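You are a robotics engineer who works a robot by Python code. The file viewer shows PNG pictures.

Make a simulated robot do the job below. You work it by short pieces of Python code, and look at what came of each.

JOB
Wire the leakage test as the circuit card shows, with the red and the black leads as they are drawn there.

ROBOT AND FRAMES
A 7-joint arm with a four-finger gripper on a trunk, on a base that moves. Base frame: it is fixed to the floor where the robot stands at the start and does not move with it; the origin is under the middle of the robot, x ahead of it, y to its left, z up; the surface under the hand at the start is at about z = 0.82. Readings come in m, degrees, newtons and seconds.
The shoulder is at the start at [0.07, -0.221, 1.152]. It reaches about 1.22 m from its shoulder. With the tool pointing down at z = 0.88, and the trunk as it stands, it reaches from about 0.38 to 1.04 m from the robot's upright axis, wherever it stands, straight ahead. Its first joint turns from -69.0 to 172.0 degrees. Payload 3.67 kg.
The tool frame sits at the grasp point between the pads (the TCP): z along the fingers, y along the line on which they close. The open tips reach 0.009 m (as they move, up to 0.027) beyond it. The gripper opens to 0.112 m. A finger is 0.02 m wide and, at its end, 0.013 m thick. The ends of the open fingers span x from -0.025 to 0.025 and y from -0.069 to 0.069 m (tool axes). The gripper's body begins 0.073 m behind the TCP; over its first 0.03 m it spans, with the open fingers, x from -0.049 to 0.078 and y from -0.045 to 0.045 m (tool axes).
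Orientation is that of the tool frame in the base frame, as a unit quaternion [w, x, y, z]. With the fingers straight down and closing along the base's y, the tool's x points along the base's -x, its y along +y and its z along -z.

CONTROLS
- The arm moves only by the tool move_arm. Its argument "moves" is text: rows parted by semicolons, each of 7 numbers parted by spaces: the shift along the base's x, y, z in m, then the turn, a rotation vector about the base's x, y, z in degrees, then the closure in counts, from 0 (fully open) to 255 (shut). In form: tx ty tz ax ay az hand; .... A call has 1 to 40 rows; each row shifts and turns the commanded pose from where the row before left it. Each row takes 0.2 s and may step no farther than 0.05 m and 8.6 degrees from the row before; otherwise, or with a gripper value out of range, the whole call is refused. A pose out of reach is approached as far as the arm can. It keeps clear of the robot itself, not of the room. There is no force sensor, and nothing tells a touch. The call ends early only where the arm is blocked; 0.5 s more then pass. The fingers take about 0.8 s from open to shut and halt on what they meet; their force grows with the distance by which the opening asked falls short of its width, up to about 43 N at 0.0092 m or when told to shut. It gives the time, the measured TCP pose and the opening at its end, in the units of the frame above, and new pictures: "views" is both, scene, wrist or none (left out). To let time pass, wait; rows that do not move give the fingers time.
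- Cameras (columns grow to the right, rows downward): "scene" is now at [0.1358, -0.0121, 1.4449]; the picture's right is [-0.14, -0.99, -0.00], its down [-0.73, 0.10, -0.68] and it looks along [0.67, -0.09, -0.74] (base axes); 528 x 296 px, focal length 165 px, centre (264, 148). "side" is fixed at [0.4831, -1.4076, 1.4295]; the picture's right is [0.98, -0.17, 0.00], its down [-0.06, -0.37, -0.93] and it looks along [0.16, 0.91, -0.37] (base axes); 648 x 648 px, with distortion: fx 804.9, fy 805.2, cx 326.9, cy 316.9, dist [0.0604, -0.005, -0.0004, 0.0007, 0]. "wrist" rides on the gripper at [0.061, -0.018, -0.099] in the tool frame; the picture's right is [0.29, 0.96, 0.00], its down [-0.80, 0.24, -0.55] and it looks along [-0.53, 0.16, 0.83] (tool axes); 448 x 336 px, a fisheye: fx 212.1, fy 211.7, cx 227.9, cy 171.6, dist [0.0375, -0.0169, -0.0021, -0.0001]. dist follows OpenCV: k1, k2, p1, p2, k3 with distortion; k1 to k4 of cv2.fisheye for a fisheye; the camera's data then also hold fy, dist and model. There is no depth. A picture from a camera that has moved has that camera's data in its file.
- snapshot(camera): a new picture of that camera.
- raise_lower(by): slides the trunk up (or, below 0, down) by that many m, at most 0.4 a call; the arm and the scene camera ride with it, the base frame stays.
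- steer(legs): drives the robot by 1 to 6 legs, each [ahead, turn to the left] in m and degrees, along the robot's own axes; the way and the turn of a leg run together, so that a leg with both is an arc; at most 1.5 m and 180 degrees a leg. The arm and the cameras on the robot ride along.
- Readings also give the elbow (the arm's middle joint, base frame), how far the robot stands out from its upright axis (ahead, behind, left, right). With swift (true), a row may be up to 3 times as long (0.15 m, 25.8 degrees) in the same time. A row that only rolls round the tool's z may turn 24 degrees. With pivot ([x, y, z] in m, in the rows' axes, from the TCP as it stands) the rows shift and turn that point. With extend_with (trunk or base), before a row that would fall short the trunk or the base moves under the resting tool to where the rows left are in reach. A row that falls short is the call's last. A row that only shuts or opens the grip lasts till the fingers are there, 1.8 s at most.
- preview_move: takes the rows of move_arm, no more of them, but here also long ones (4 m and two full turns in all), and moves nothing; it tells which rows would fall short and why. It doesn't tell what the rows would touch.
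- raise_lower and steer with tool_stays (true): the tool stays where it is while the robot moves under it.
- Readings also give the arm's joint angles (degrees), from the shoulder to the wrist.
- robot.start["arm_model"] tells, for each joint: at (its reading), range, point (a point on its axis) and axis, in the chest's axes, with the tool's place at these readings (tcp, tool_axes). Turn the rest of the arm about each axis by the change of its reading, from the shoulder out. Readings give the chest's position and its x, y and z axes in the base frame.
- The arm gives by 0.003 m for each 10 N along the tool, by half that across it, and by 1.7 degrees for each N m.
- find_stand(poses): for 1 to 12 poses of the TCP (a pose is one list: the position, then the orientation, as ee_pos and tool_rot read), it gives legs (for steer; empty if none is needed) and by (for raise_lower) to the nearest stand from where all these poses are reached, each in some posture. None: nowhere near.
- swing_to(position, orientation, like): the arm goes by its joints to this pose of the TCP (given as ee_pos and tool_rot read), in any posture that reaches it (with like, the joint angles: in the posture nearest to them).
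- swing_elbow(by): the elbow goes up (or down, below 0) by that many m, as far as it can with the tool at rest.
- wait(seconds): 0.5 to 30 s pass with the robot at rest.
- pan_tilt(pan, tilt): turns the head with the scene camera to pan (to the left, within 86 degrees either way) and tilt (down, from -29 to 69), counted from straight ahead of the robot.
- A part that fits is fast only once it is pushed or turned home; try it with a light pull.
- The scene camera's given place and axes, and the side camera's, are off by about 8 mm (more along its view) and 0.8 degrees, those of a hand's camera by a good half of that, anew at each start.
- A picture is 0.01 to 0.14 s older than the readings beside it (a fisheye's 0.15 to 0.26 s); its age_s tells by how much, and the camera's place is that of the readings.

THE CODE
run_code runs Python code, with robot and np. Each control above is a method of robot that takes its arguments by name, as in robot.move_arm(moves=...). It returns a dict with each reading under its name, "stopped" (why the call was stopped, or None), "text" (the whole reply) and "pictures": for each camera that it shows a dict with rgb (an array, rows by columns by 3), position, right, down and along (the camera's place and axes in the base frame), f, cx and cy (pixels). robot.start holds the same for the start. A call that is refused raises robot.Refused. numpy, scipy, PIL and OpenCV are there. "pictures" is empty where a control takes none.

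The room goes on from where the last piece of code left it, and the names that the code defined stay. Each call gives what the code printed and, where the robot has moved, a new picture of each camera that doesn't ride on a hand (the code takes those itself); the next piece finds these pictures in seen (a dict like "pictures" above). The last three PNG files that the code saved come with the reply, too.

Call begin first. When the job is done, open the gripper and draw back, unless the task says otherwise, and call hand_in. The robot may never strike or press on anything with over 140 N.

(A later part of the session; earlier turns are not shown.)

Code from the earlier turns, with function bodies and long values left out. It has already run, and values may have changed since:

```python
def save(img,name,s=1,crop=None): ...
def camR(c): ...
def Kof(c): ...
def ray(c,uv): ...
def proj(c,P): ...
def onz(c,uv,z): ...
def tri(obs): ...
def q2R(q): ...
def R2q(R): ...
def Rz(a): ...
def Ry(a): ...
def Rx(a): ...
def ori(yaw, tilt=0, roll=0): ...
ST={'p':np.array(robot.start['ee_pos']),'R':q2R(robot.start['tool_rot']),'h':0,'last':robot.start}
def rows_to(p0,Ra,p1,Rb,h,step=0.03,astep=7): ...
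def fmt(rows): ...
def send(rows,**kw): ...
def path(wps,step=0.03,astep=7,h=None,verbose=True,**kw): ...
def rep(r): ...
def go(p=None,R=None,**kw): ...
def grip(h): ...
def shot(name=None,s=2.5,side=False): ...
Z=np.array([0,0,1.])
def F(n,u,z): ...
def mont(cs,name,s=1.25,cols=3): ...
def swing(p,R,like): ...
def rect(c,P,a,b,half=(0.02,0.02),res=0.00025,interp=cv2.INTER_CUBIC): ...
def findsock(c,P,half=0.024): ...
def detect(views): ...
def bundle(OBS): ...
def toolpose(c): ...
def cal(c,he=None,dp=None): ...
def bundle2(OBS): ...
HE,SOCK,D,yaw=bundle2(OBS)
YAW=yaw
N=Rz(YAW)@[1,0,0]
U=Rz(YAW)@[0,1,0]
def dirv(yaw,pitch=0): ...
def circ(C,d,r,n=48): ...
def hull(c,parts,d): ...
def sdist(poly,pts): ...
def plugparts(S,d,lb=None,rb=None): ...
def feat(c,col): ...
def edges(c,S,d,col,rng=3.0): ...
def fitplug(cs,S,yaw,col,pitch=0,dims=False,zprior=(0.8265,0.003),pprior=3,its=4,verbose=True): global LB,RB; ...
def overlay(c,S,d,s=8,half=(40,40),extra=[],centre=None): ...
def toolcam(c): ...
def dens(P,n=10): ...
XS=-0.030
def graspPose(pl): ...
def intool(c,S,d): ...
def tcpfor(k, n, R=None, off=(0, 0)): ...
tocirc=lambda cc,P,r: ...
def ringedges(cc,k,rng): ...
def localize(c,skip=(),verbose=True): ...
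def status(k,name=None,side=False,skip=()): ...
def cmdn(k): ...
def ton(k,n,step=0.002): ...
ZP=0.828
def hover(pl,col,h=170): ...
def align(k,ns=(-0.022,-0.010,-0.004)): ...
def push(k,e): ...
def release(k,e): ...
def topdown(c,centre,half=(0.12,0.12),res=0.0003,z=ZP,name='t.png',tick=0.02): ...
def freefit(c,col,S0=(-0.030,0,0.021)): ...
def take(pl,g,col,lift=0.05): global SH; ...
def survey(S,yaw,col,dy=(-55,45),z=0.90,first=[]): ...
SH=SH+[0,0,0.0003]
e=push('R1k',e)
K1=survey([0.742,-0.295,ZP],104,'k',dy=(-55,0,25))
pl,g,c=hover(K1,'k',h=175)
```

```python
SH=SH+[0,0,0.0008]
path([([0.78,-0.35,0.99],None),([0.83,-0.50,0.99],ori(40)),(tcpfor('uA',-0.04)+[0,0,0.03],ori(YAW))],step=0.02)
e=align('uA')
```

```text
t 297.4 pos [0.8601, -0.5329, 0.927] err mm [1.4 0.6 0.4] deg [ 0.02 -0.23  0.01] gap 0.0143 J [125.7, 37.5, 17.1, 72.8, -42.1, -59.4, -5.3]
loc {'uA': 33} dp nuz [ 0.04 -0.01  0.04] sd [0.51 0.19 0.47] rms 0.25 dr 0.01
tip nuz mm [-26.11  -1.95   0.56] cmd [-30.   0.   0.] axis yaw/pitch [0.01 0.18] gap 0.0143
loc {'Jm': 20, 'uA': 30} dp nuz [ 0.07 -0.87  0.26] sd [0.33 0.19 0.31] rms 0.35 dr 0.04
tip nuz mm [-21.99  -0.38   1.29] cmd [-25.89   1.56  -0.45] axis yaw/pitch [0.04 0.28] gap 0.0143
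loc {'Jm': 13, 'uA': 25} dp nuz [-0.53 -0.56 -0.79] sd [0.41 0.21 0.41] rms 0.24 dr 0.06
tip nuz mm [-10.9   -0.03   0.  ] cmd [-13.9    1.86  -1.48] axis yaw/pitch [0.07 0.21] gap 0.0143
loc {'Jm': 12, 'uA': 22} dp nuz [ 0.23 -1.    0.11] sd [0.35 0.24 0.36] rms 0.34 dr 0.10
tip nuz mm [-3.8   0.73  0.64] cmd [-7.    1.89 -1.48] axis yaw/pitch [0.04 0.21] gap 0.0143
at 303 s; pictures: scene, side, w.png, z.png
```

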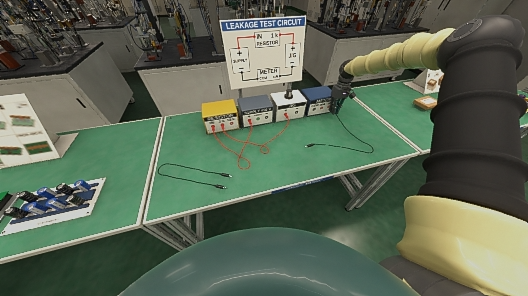

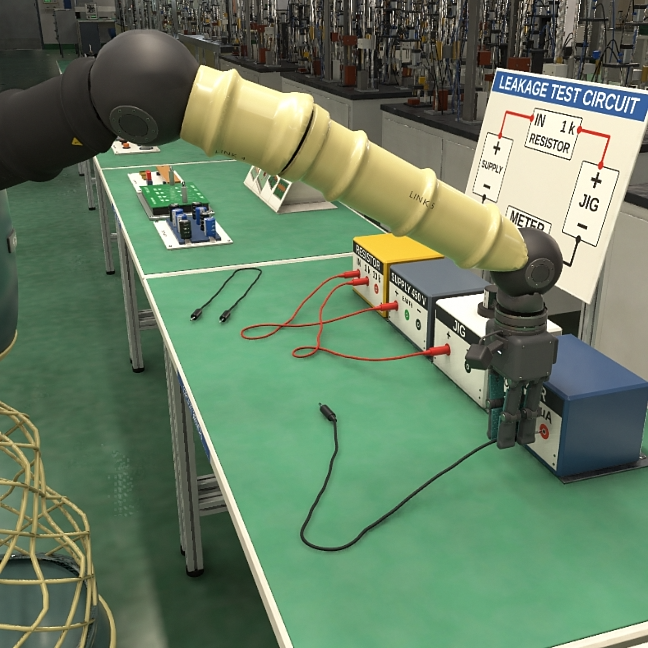

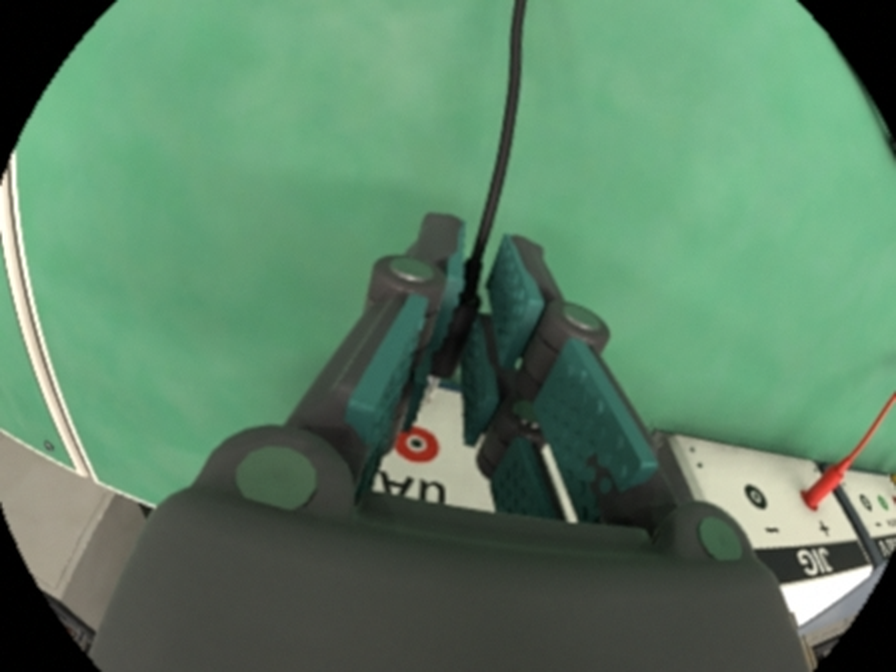

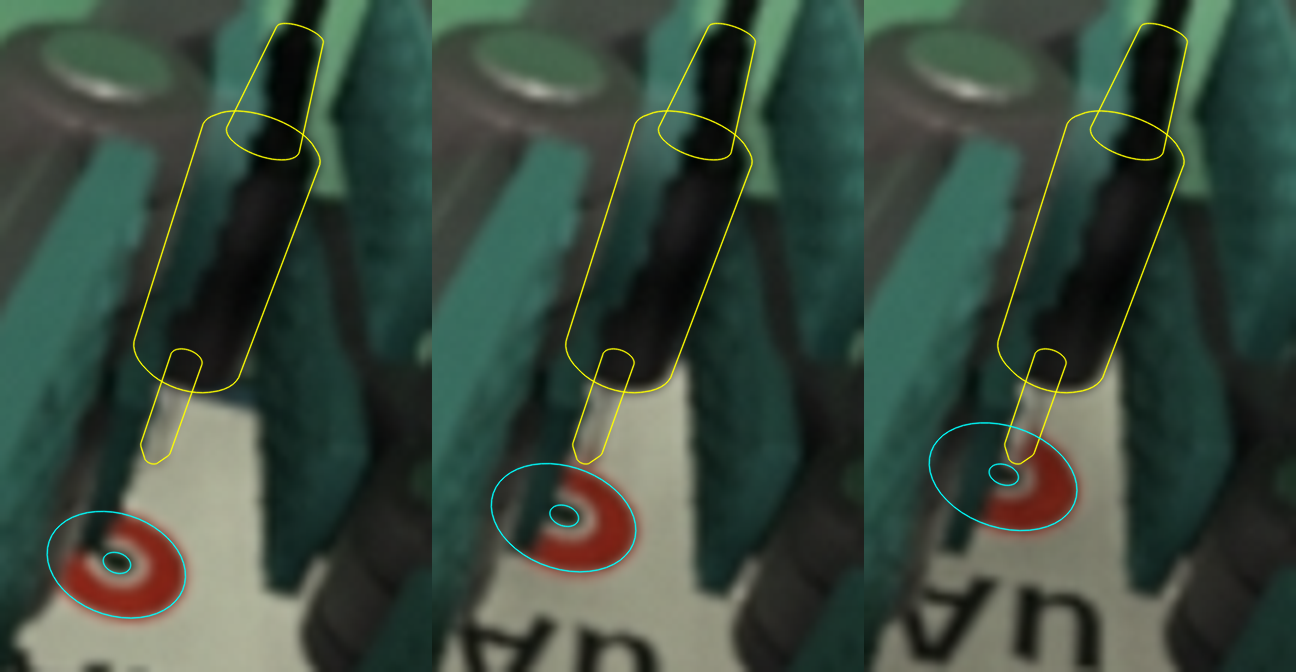

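```python
def push(k,e):
    global LAG0
    ims=[]; lag0=cmdn(k)-e[0]; LAG0=lag0
    go(ST['p']-0.7*e[1]*U-0.7*e[2]*Z+(0.001-e[0])*N,step=0.002,verbose=False); e,c=status(k)
    for i in range(9):
        go(ST['p']+0.003*N,step=0.0015,verbose=False); e,c=status(k); ims.append(c['ov'])
        lag=cmdn(k)-e[0]-lag0
        if lag>(0.0032 if e[0]<0.008 else 0.0052): break
    mont([ims[0],ims[len(ims)//2],ims[-1]],'z.png',1,3); return e
def release(k,e):
    home=e[0]+LAG0
    ton(k,home-0.0015); e1,_=status(k)
    ton(k,home+0.004); e2,_=status(k)
    ton(k,home+0.0005)
    r=send([[0,0,0,0,0,0,h] for h in (235,220,205,190,185)]); ST['h']=185; rep(r)
    c=shot(); cc=localize(c); im1=overlay(cc,SOCK[k],N,6,(50,60))
    go(ST['p']+[0,0,0.035],step=0.01,verbose=False); go(ST['p']-0.02*N+[0,0,0.03],step=0.015,verbose=False)
    c=shot(side=True); cc=localize(c); im2=overlay(cc,SOCK[k],N,6,(50,60))
    mont([im1,im2],'z2.png',0.8,2)
e=push('uA',e)
```

```text
loc {'Jm': 10, 'uA': 22} dp nuz [ 1.5  -0.49 -0.54] sd [0.46 0.25 0.5 ] rms 0.48 dr 0.10
tip nuz mm [ 1.13  0.57 -0.88] cmd [-2.2   1.38 -1.93] axis yaw/pitch [ 0.03 -0.11] gap 0.0143
loc {'uA': 21} dp nuz [0.19 0.34 0.16] sd [0.47 0.24 0.55] rms 0.31 dr 0.05
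tip nuz mm [ 3.23 -0.02  0.3 ] cmd [ 0.8   1.38 -1.93] axis yaw/pitch [-0.03 -0.02] gap 0.0143
loc {'COM': 14, 'uA': 13} dp nuz [-0.32 -0.26 -0.32] sd [0.24 0.29 0.29] rms 0.4 dr 0.13
tip nuz mm [6.41 0.02 0.53] cmd [ 3.8   1.38 -1.93] axis yaw/pitch [ 0.1  -0.11] gap 0.0143
loc {'COM': 16} dp nuz [ 0.27 -0.19  0.03] sd [0.39 0.49 0.47] rms 0.27 dr -0.00
tip nuz mm [9.16 0.29 0.17] cmd [ 6.8   1.38 -1.93] axis yaw/pitch [ 0.07 -0.11] gap 0.0143
loc {'COM': 27} dp nuz [-0.38  0.44  0.14] sd [0.41 0.52 0.51] rms 0.44 dr -0.00
tip nuz mm [10.76 -0.37  0.62] cmd [ 9.8   1.38 -1.93] axis yaw/pitch [ 0.05 -0.26] gap 0.0143
loc {'COM': 28} dp nuz [-0.66 -0.   -0.39] sd [0.41 0.5  0.52] rms 0.21 dr -0.05
tip nuz mm [12.86  0.25  0.11] cmd [12.8   1.38 -1.93] axis yaw/pitch [-0.01 -0.41] gap 0.0143
loc {'Jm': 11, 'COM': 47} dp nuz [ 0.3  -0.38  0.15] sd [0.33 0.4  0.43] rms 0.39 dr -0.10
tip nuz mm [16.97  0.17  0.09] cmd [15.8   1.38 -1.93] axis yaw/pitch [-0.09 -0.17] gap 0.0143
loc {'COM': 37} dp nuz [ 0.19 -0.35 -0.06] sd [0.38 0.48 0.49] rms 0.47 dr -0.10
tip nuz mm [17.25  0.41 -0.22] cmd [18.8   1.38 -1.93] axis yaw/pitch [-0.01 -0.35] gap 0.0143
loc {'COM': 40} dp nuz [ 0.39 -0.49 -0.03] sd [0.39 0.5  0.52] rms 0.42 dr -0.13
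tip nuz mm [17.25  0.51 -0.35] cmd [21.8   1.38 -1.93] axis yaw/pitch [ 0.02 -0.67] gap 0.0143
at 314 s; pictures: scene, side, z.png
```

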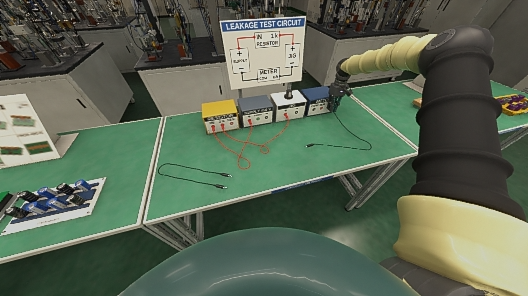

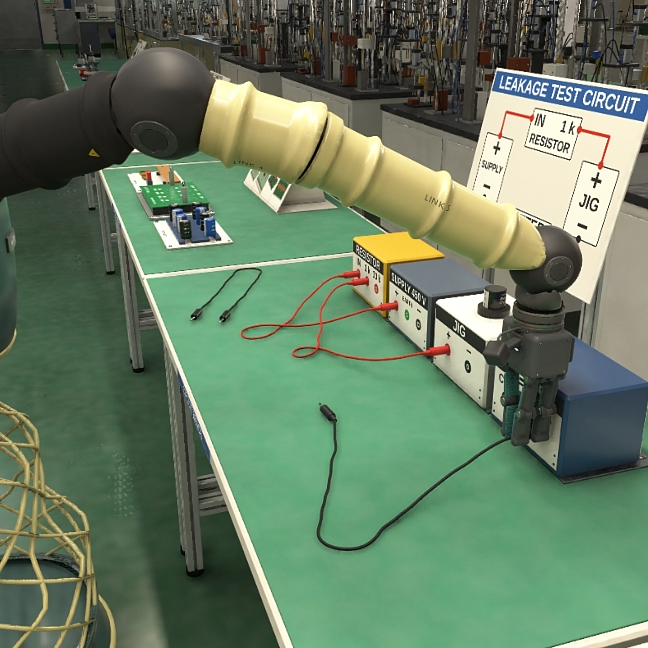

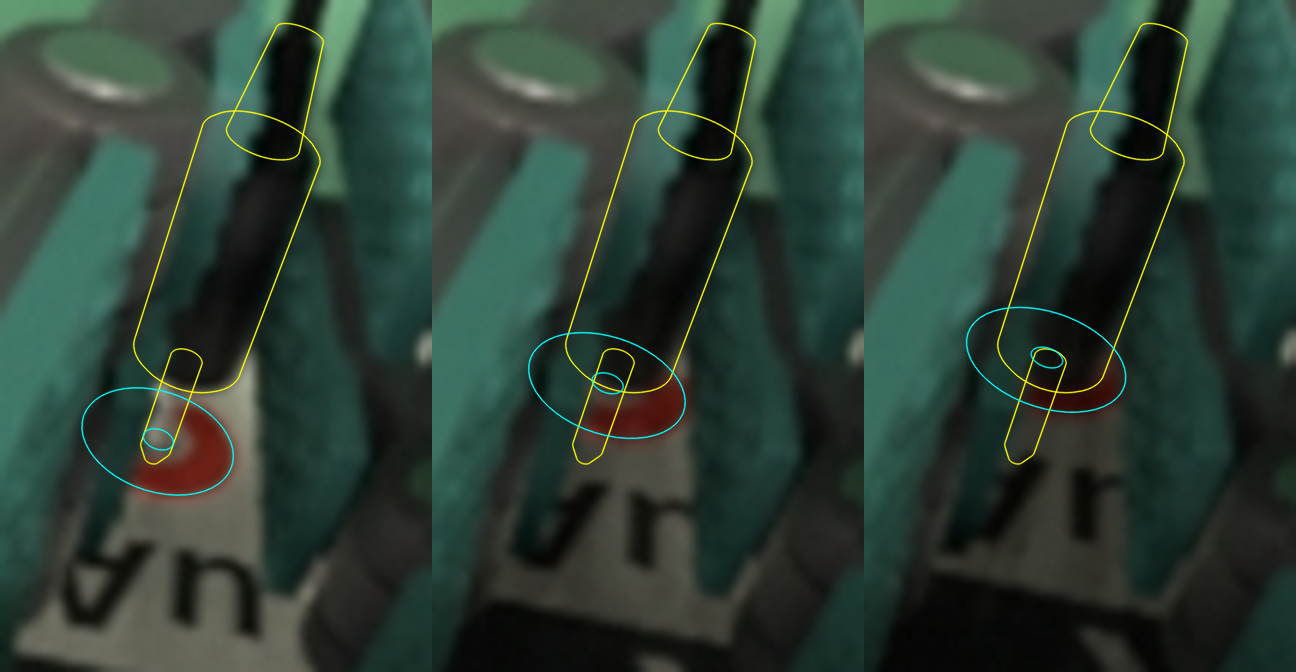

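```python
release('uA',e)
path([([0.80,-0.50,0.99],None),([0.70,-0.33,0.96],ori(50))],h=110,verbose=False)
K2=survey([0.682,-0.31,ZP],104,'k',dy=(-55,0,25))
```

```text
loc {'COM': 39} dp nuz [-0.2   0.28  0.23] sd [0.38 0.47 0.49] rms 0.43 dr -0.10
tip nuz mm [16.95  0.2   0.12] cmd [12.55  1.38 -1.93] axis yaw/pitch [-0.12  0.1 ] gap 0.0143
loc {'COM': 38} dp nuz [-0.27 -0.06 -0.15] sd [0.36 0.45 0.47] rms 0.32 dr -0.10
tip nuz mm [17.23  0.51 -0.22] cmd [18.05  1.38 -1.93] axis yaw/pitch [ 0.1  -0.19] gap 0.0143
t 319.5 pos [0.9163, -0.5254, 0.8942] err mm [ 3.8 -1.1 -0.4] deg [ 0.33  0.14 -0.1 ] gap 0.031 J [116.6, 33.6, 21.1, 60.6, -38.4, -62.3, -8.9]
loc {'COM': 23} dp nuz [ 0.58 -0.04  0.51] sd [0.41 0.53 0.54] rms 0.48 dr -0.11
loc {'uA': 27} dp nuz [-0.31 -0.47 -0.16] sd [0.41 0.2  0.63] rms 0.29 dr -0.07
plug S [ 0.68   -0.3118  0.8257] yaw 103.4 pitch 0.0 LB 0.0315 RB 0.0068 n [81, 80, 79] rms px 0.65
at 332 s; pictures: scene, side, z2.png, m.png
```

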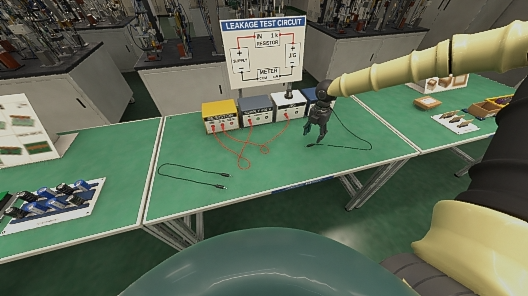

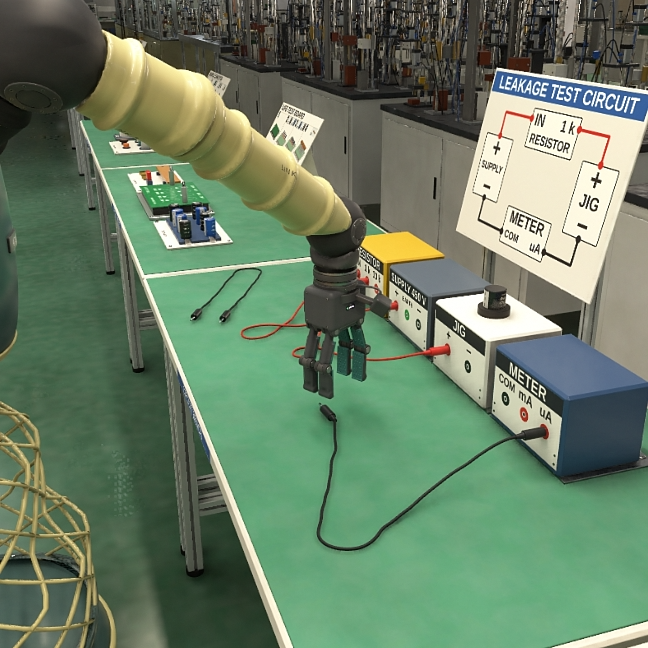

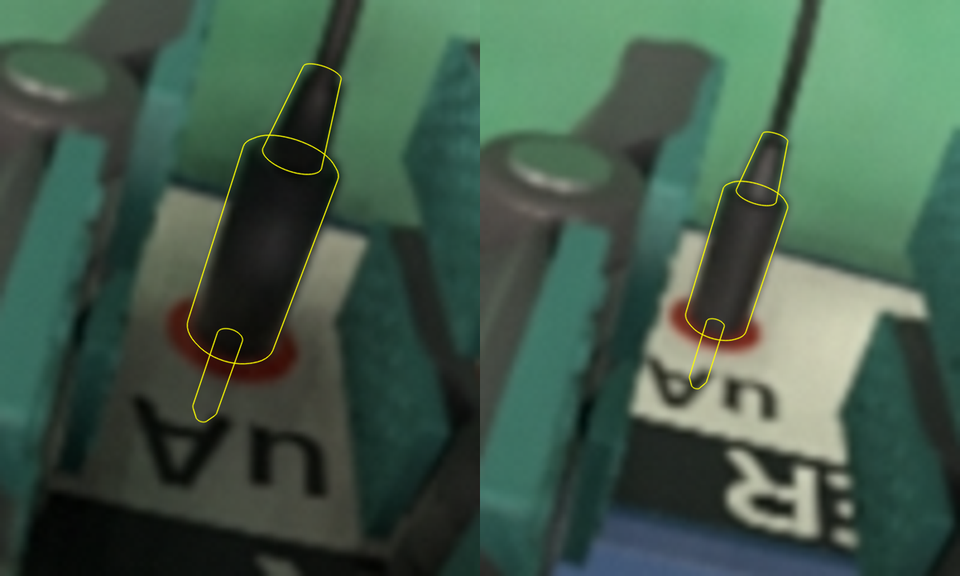

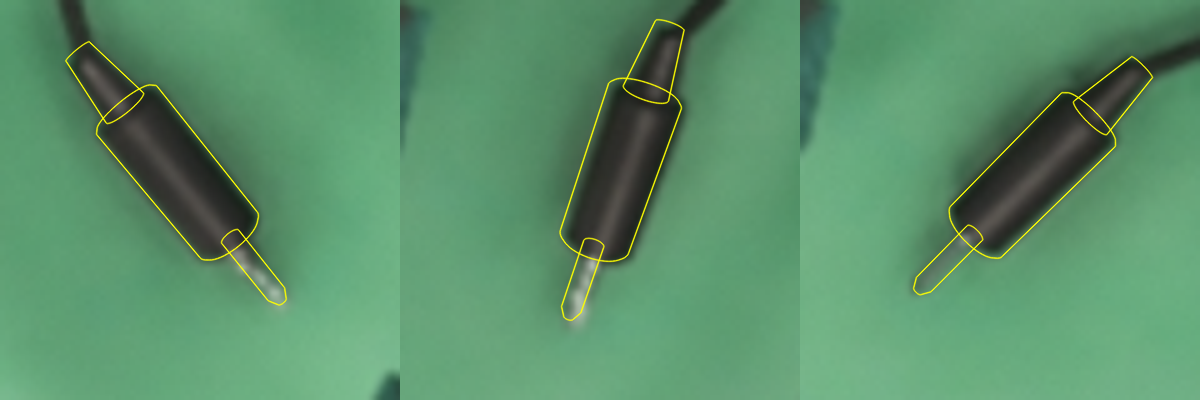

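```python
pl,g,c=hover(K2,'k',h=175)
assert abs(g[0][1])<0.005 and abs(g[0][0]-XS)<0.004
take(pl,g,'k')
```

```text
plug S [ 0.6806 -0.3121  0.8279] yaw 103.1 pitch 0.0 LB 0.0315 RB 0.0067 n [85] rms px 0.13
t 335.5 pos [0.6883, -0.3444, 0.8643] err mm [ 0.9 -3.1  3.1] deg [0.07 0.09 0.11] gap 0.0352 J [130.7, 43.9, 24.6, 109.8, -69.3, -50.9, -61.5]
plug S [ 0.6797 -0.3128  0.8279] yaw 103.0 pitch 0.0 LB 0.0315 RB 0.0066 n [90] rms px 0.14
in tool (array([-0.0329,  0.0019,  0.0361]), array([-1.    , -0.0021,  0.0012]))
plug S [ 0.681  -0.312   0.8279] yaw 103.4 pitch 0.0 LB 0.0315 RB 0.0067 n [83] rms px 0.20
in tool (array([-0.029 ,  0.0011,  0.0203]), array([-1.    ,  0.0037,  0.0013])) free [-31.3179   1.6313  23.8043] [ 0.6887 -0.3399  0.8481]
t 339.6 pos [0.6884, -0.3394, 0.8477] err mm [ 3.1 -0.5  1.4] deg [-0.2   0.3   0.11] gap 0.0128 J [129.5, 43.0, 24.0, 109.9, -70.2, -49.4, -60.4]
SH [-28.9529   0.3     20.2541]
t 341.6 pos [0.6901, -0.3397, 0.8985] err mm [ 4.8 -0.8  2.2] deg [-0.2   0.3   0.11] gap 0.0129 J [133.8, 44.1, 25.0, 110.4, -67.4, -53.8, -62.1]
at 342 s; pictures: scene, side, w2.png, z.png
```

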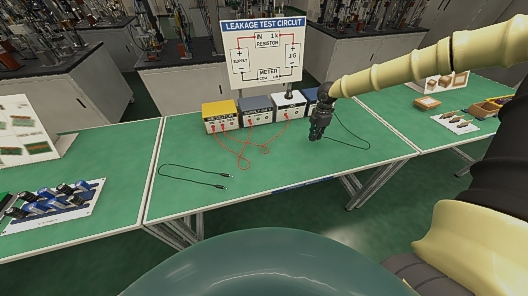

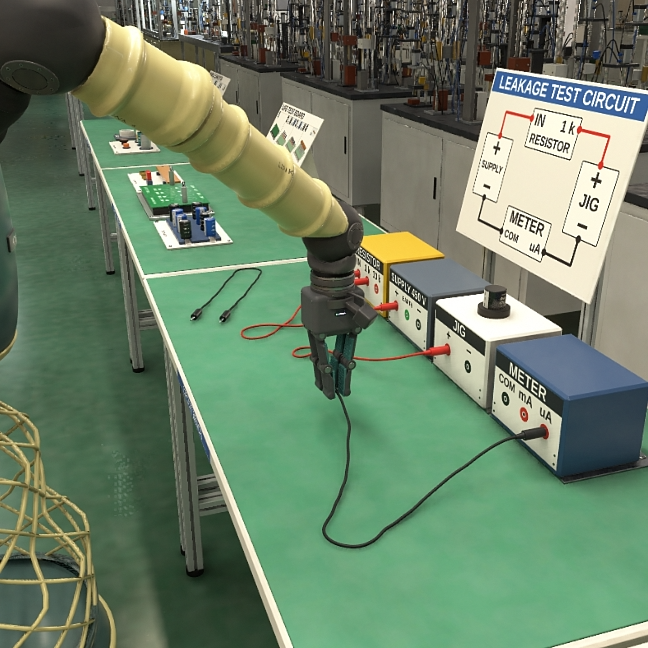

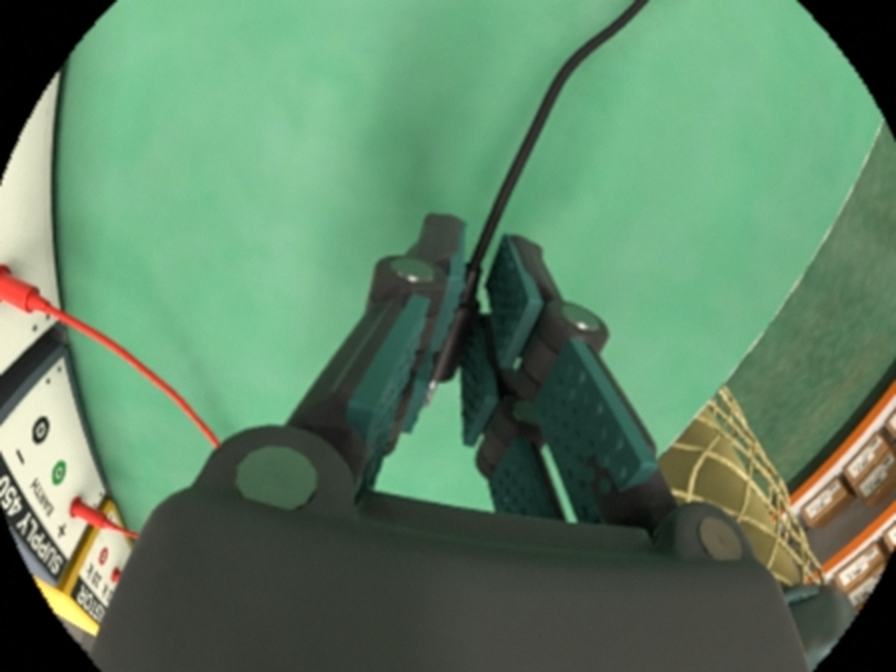

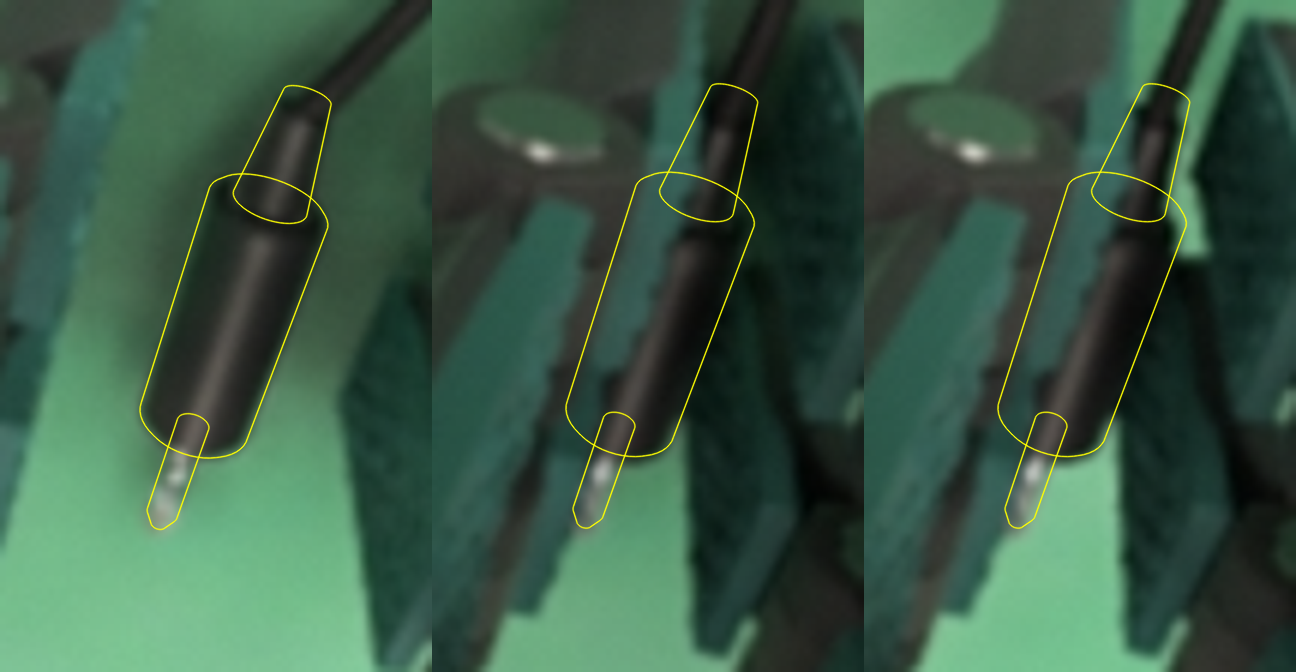

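```python
SH=SH+[-0.0012,0,0.0005]
path([([0.72,-0.34,0.95],ori(80)),(tcpfor('Jm',-0.04)+[0,0,0.03],ori(YAW))],step=0.02)
e=align('Jm')
```

```text
t 345.5 pos [0.8282, -0.3205, 0.9269] err mm [1.  0.2 1.2] deg [ 0.13 -0.22 -0.1 ] gap 0.0133 J [129.9, 26.2, 18.9, 89.2, -41.6, -51.0, 13.2]
loc {'Sm': 21, 'Jm': 32, 'COM': 48, 'mA': 30, 'uA': 20} dp nuz [ 0.41 -0.49  0.06] sd [0.13 0.14 0.16] rms 0.19 dr -0.01
tip nuz mm [-28.19  -0.78   1.16] cmd [-30.   0.   0.] axis yaw/pitch [0.02 0.13] gap 0.0133
loc {'Sm': 19, 'Jm': 29, 'COM': 48, 'mA': 31, 'uA': 19} dp nuz [-0.23 -0.44  0.32] sd [0.12 0.14 0.15] rms 0.17 dr -0.01
tip nuz mm [-21.79  -0.31   0.81] cmd [-23.81   0.62  -0.92] axis yaw/pitch [0.05 0.13] gap 0.0133
loc {'Sm': 17, 'Jm': 28, 'COM': 48, 'mA': 32} dp nuz [-0.26  0.75  0.32] sd [0.12 0.13 0.14] rms 0.29 dr 0.02
tip nuz mm [-10.17   0.25   0.05] cmd [-12.02   0.87  -1.57] axis yaw/pitch [0.03 0.1 ] gap 0.0133
loc {'Sm': 22, 'Jm': 24, 'COM': 48, 'mA': 33} dp nuz [-0.73 -0.17  0.07] sd [0.09 0.14 0.13] rms 0.26 dr 0.03
tip nuz mm [-3.78 -1.29 -0.04] cmd [-5.84  0.67 -1.61] axis yaw/pitch [0.03 0.07] gap 0.0133
at 351 s; pictures: scene, side, w.png, z.png
```

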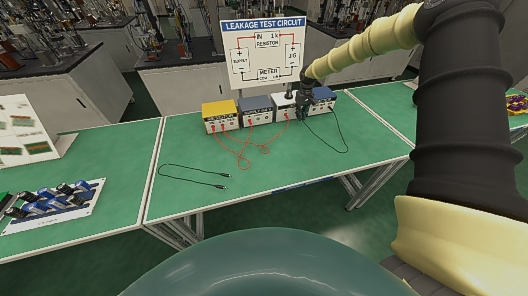

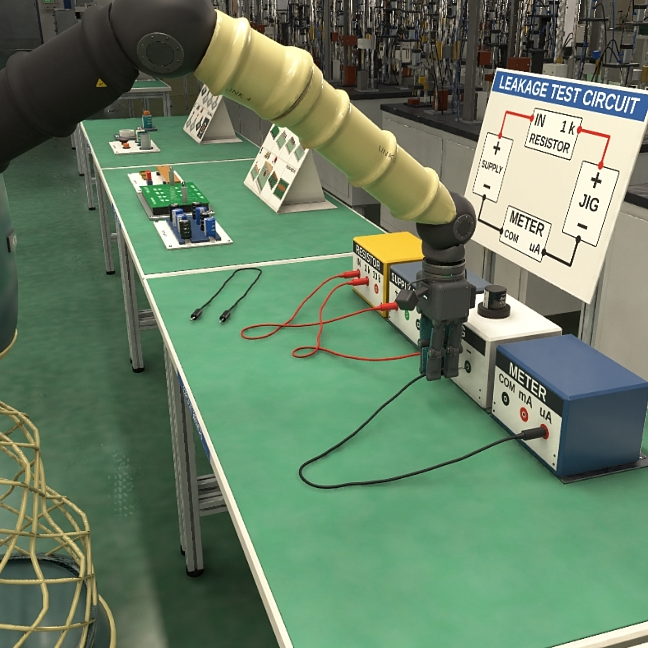

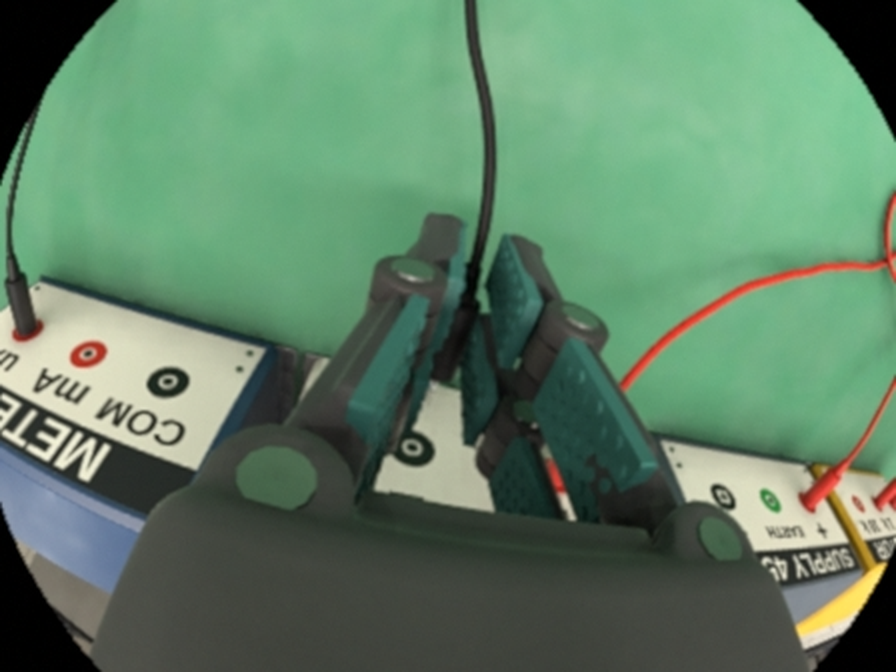

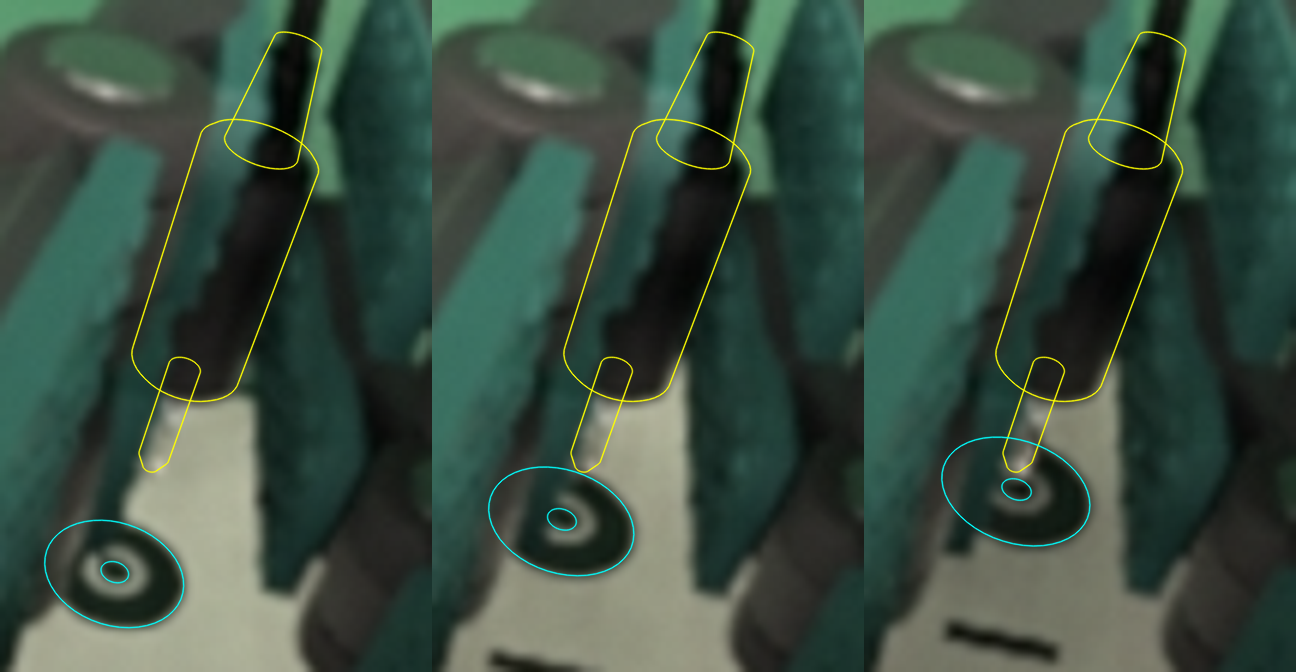

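```python
go(ST['p']+0.0015*N-0.6*e[1]*U,verbose=False); e,c=status('Jm')
e=push('Jm',e)
```

```text
loc {'Sm': 21, 'Jm': 25, 'COM': 48, 'mA': 31} dp nuz [ 0.21  0.09 -0.33] sd [0.1  0.13 0.13] rms 0.54 dr 0.02
tip nuz mm [-2.28 -0.75 -0.74] cmd [-4.34  1.44 -1.61] axis yaw/pitch [0.04 0.11] gap 0.0133
loc {'Sm': 19, 'Jm': 15, 'COM': 48, 'mA': 32} dp nuz [ 0.48 -0.19  0.11] sd [0.1  0.13 0.13] rms 0.23 dr 0.05
tip nuz mm [ 1.11 -0.19  0.23] cmd [-1.07  1.96 -1.1 ] axis yaw/pitch [0.  0.1] gap 0.0133
loc {'Sm': 19, 'Jm': 13, 'COM': 48, 'mA': 30} dp nuz [ 0.29  0.09 -0.11] sd [0.1  0.13 0.13] rms 0.28 dr 0.02
tip nuz mm [ 3.34 -0.1   0.39] cmd [ 1.93  1.96 -1.1 ] axis yaw/pitch [-0.04  0.11] gap 0.0133
loc {'Sm': 14, 'COM': 48, 'mA': 30} dp nuz [ 0.26 -0.48  0.05] sd [0.17 0.23 0.17] rms 0.24 dr 0.03
tip nuz mm [ 6.88 -0.01  0.39] cmd [ 4.93  1.96 -1.1 ] axis yaw/pitch [-0.13  0.1 ] gap 0.0133
loc {'Sm': 19, 'COM': 48, 'mA': 30} dp nuz [-0.45 -0.84  0.28] sd [0.13 0.23 0.16] rms 0.28 dr 0.00
tip nuz mm [ 8.94 -0.03  0.4 ] cmd [ 7.93  1.96 -1.1 ] axis yaw/pitch [-0.02 -0.01] gap 0.0133
loc {'Sm': 16, 'COM': 48, 'mA': 27} dp nuz [-0.31 -0.83  0.13] sd [0.14 0.21 0.16] rms 0.24 dr 0.01
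tip nuz mm [10.89 -0.08  0.39] cmd [10.93  1.96 -1.1 ] axis yaw/pitch [ 0.14 -0.18] gap 0.0133
loc {'Sm': 11, 'COM': 48, 'mA': 26} dp nuz [-0.38  0.4   0.02] sd [0.18 0.22 0.17] rms 0.25 dr 0.02
tip nuz mm [12.2  -0.13  0.35] cmd [13.93  1.96 -1.1 ] axis yaw/pitch [ 0.09 -0.32] gap 0.0133
loc {'SE': 23, 'Sm': 14, 'COM': 48, 'mA': 30} dp nuz [ 0.12 -0.73  0.14] sd [0.11 0.22 0.14] rms 0.25 dr 0.04
tip nuz mm [16.1  -0.03  0.38] cmd [16.93  1.96 -1.1 ] axis yaw/pitch [ 0.19 -0.23] gap 0.0133
loc {'SE': 21, 'Sm': 11, 'COM': 48, 'mA': 28} dp nuz [ 0.21 -0.68  0.05] sd [0.12 0.22 0.14] rms 0.26 dr 0.03
tip nuz mm [16.24 -0.05  0.32] cmd [19.93  1.96 -1.1 ] axis yaw/pitch [ 0.13 -0.3 ] gap 0.0133
at 361 s; pictures: scene, side, z.png
```

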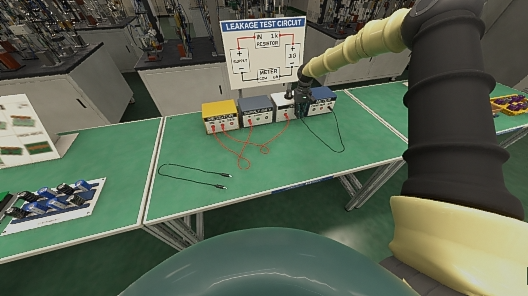

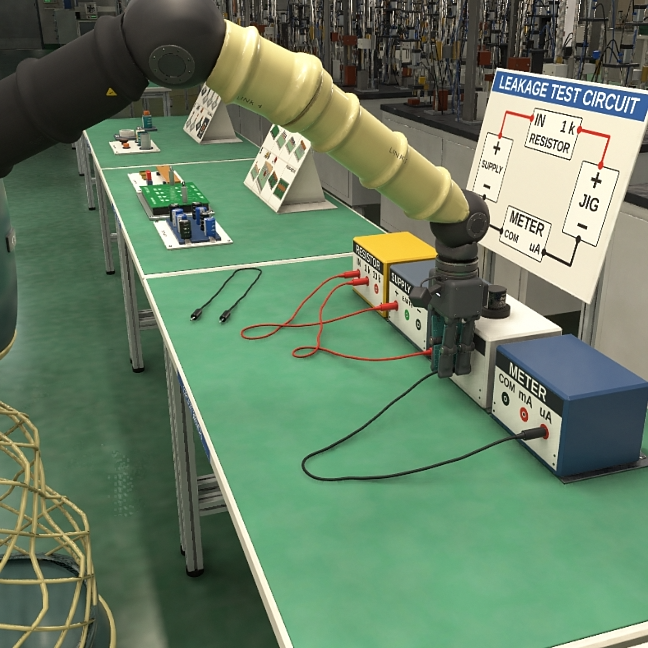

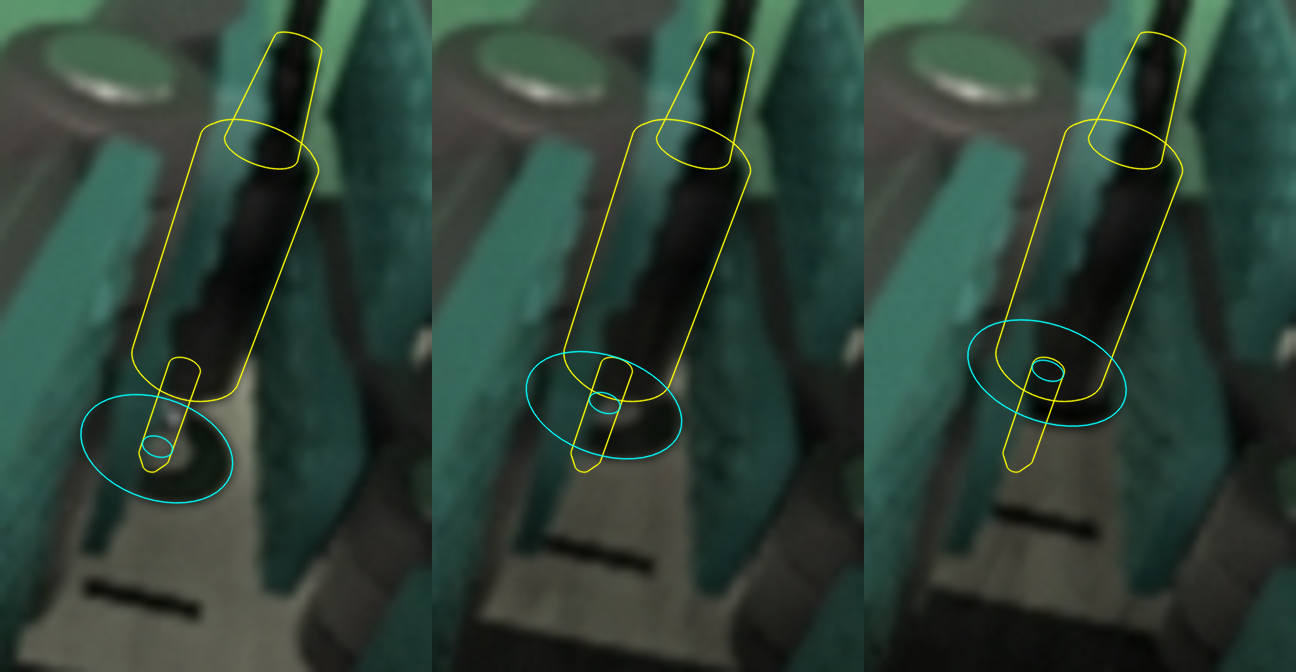

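```python
release('Jm',e)
path([([0.78,-0.30,1.02],None),([0.58,0.10,1.0],ori(-30))],h=60)
b=shot('w.png',2); topdown(b,(0.55,0.12),(0.1,0.1))
rows=rows_to(ST['p'],ST['R'],np.array([0.565,0.13,0.85]),ori(-110),110)
print(robot.preview_move(moves=fmt(rows))['text'])
```

```text
loc {'SE': 22, 'Sm': 12, 'COM': 48, 'mA': 31} dp nuz [0.23 0.48 0.37] sd [0.11 0.22 0.14] rms 0.29 dr 0.06
tip nuz mm [16.21 -0.05  0.34] cmd [12.67  1.96 -1.1 ] axis yaw/pitch [0.1  0.12] gap 0.0133
loc {'SE': 23, 'Sm': 13, 'COM': 48, 'mA': 30} dp nuz [-0.02  0.38 -0.24] sd [0.11 0.22 0.14] rms 0.29 dr 0.05
tip nuz mm [16.13  0.06  0.35] cmd [18.17  1.96 -1.1 ] axis yaw/pitch [ 0.06 -0.11] gap 0.0133
t 366.1 pos [0.884, -0.3127, 0.8965] err mm [ 3.  -1.8  1.9] deg [ 0.01 -0.11  0.13] gap 0.0304 J [122.6, 23.6, 21.5, 79.1, -39.6, -53.1, 10.3]
loc {'SE': 24, 'Sm': 14, 'COM': 48, 'mA': 29} dp nuz [-0.08  0.16 -0.44] sd [0.1  0.2  0.14] rms 0.28 dr 0.05
loc {'Jm': 36, 'COM': 36, 'mA': 22, 'uA': 20} dp nuz [-0.71 -0.31  1.36] sd [0.23 0.2  0.31] rms 0.46 dr -0.02
t 373.7 pos [0.5849, 0.0973, 1.0021] err mm [ 4.9 -2.7  2.1] deg [ 0.03  0.11 -0.13] gap 0.085 J [150.4, -8.7, 33.2, 113.6, -15.1, -38.1, 75.1]
px->x = 0.4500 + u*0.00030 ; y = 0.2200 - v*0.00030
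every row is in reach
at 374 s; pictures: scene, side, z2.png, w.png, t.png
```

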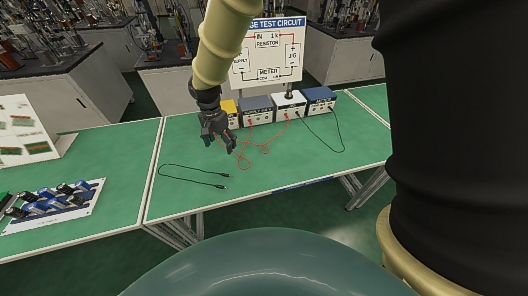

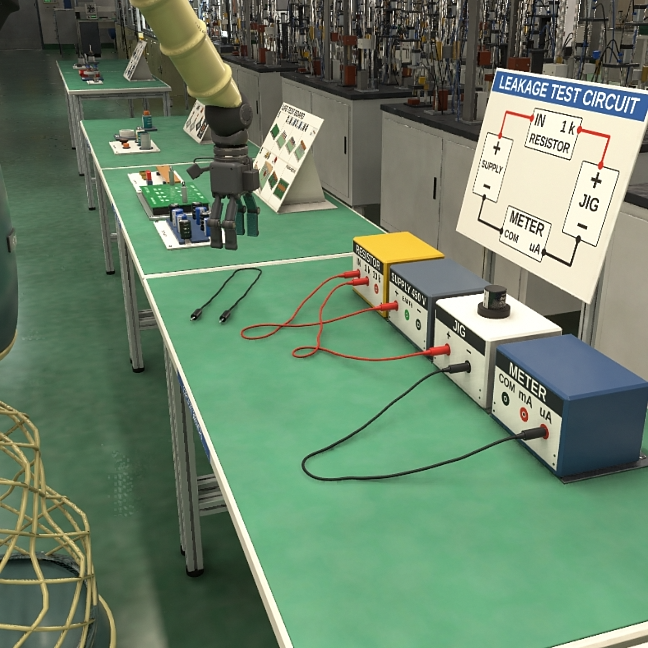

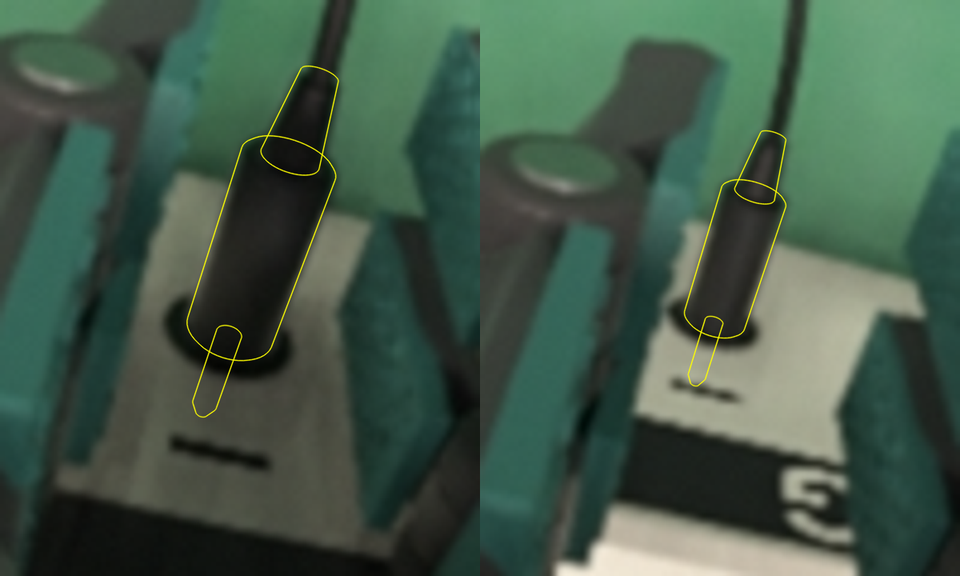

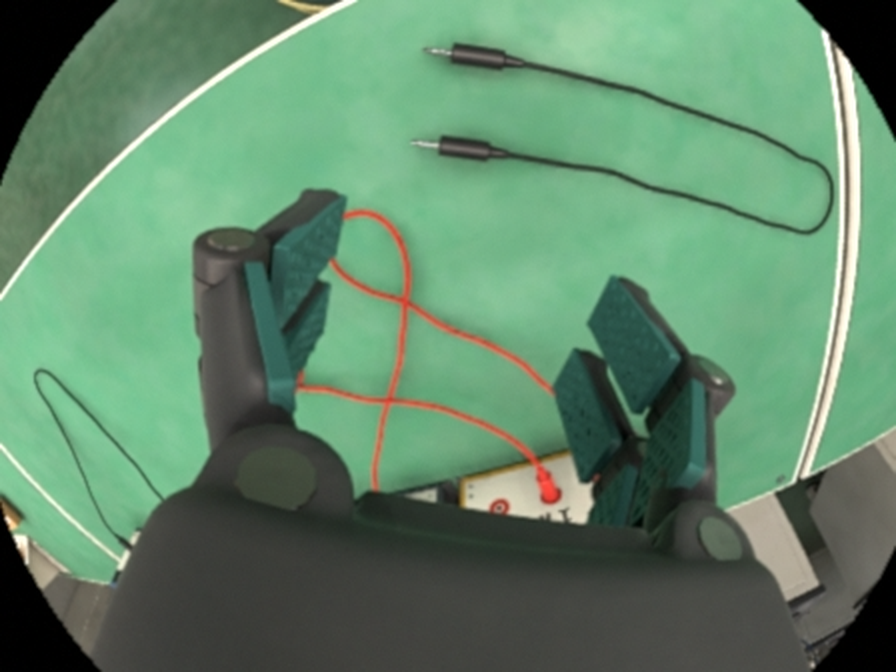

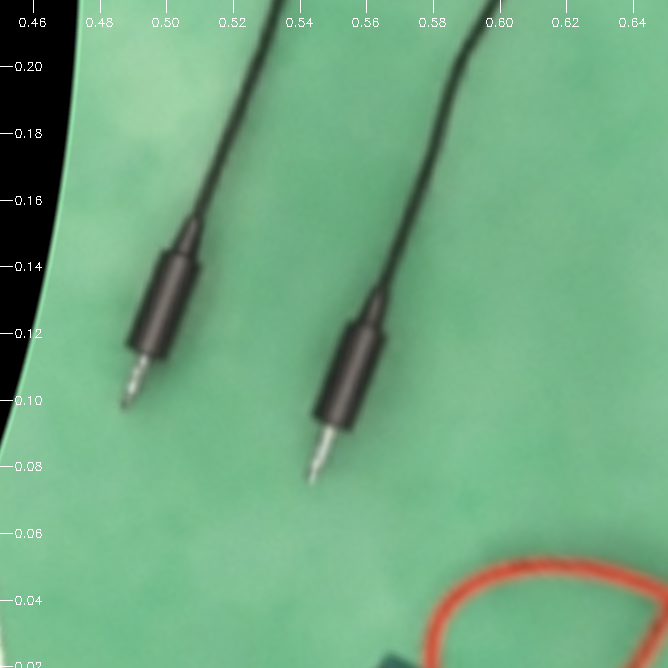

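```python
print(ST['last']['text'])
ST['p']=ST['p']+[0.0035,-0.0017,0.0017]
C1=fitplug([b],[0.5495,0.093,ZP],-110,'k',zprior=(ZP,0.0003),pprior=0.5)
pl,g,c=hover(C1,'k',h=175); save(c['rgb'],'w.png',2)
assert abs(g[0][1])<0.005 and abs(g[0][0]-XS)<0.005
take(pl,g,'k')
```

```text
t: 374.2
ee_pos: [0.5826, 0.0978, 1.0027]
tool_rot: [-0.001, 0.258, 0.966, -0.001]
finger_gap: 0.085
joint angles: [150.4, -8.6, 33.2, 113.6, -15.1, -38.1, 75.1]
elbow: [0.3512, -0.1254, 1.5781]
trunk travel left (down, up): [-0.6, 0.24]
robot x, y, heading: [-0.0013, 0.0024, 0.0]
stands out: [0.654, 0.28, 0.3, 0.3]
chest position: [0.0001, 0.0005, 1.1516]
chest axes: [[1.0, 0.0001, -0.0001], [-0.0001, 1.0, 0.0002], [0.0001, -0.0002, 1.0]]
head pan, tilt: [-7.8, 47.4]
plug S [0.5491 0.0926 0.828 ] yaw -110.7 pitch 0.0 LB 0.0315 RB 0.0068 n [57] rms px 0.14
plug S [0.5493 0.0925 0.8279] yaw -110.9 pitch 0.0 LB 0.0315 RB 0.0068 n [84] rms px 0.12
t 380.0 pos [0.5578, 0.1208, 0.8617] err mm [-2.2  0.2  0.5] deg [0.03 0.16 0.26] gap 0.035 J [138.7, -15.1, 32.2, 114.8, -25.7, -25.2, 168.1]
plug S [0.5498 0.0929 0.8279] yaw -110.9 pitch 0.0 LB 0.0315 RB 0.0066 n [94] rms px 0.19
in tool (array([-0.0296,  0.002 ,  0.0342]), array([-1.    , -0.0031,  0.0001]))
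plug S [0.5496 0.0938 0.8279] yaw -110.6 pitch -0.0 LB 0.0315 RB 0.0068 n [74] rms px 0.21
in tool (array([-0.0294, -0.0002,  0.0212]), array([-1.    ,  0.0031,  0.0005])) free [-31.5918   0.287   24.3183] [0.5602 0.1212 0.8491]
t 384.0 pos [0.5605, 0.1218, 0.8492] err mm [-1.2  1.4  1. ] deg [-0.04  0.25 -0.31] gap 0.014 J [137.4, -15.7, 31.5, 114.3, -26.4, -24.2, 169.0]
SH [-29.3864   0.3     21.2444]
t 386.1 pos [0.5609, 0.1227, 0.8987] err mm [-0.8  2.3  0.5] deg [ 0.03  0.16 -0.31] gap 0.014 J [142.1, -13.8, 33.3, 114.9, -22.3, -28.2, 165.5]
at 387 s; pictures: scene, side, w.png, w2.png, z.png
```

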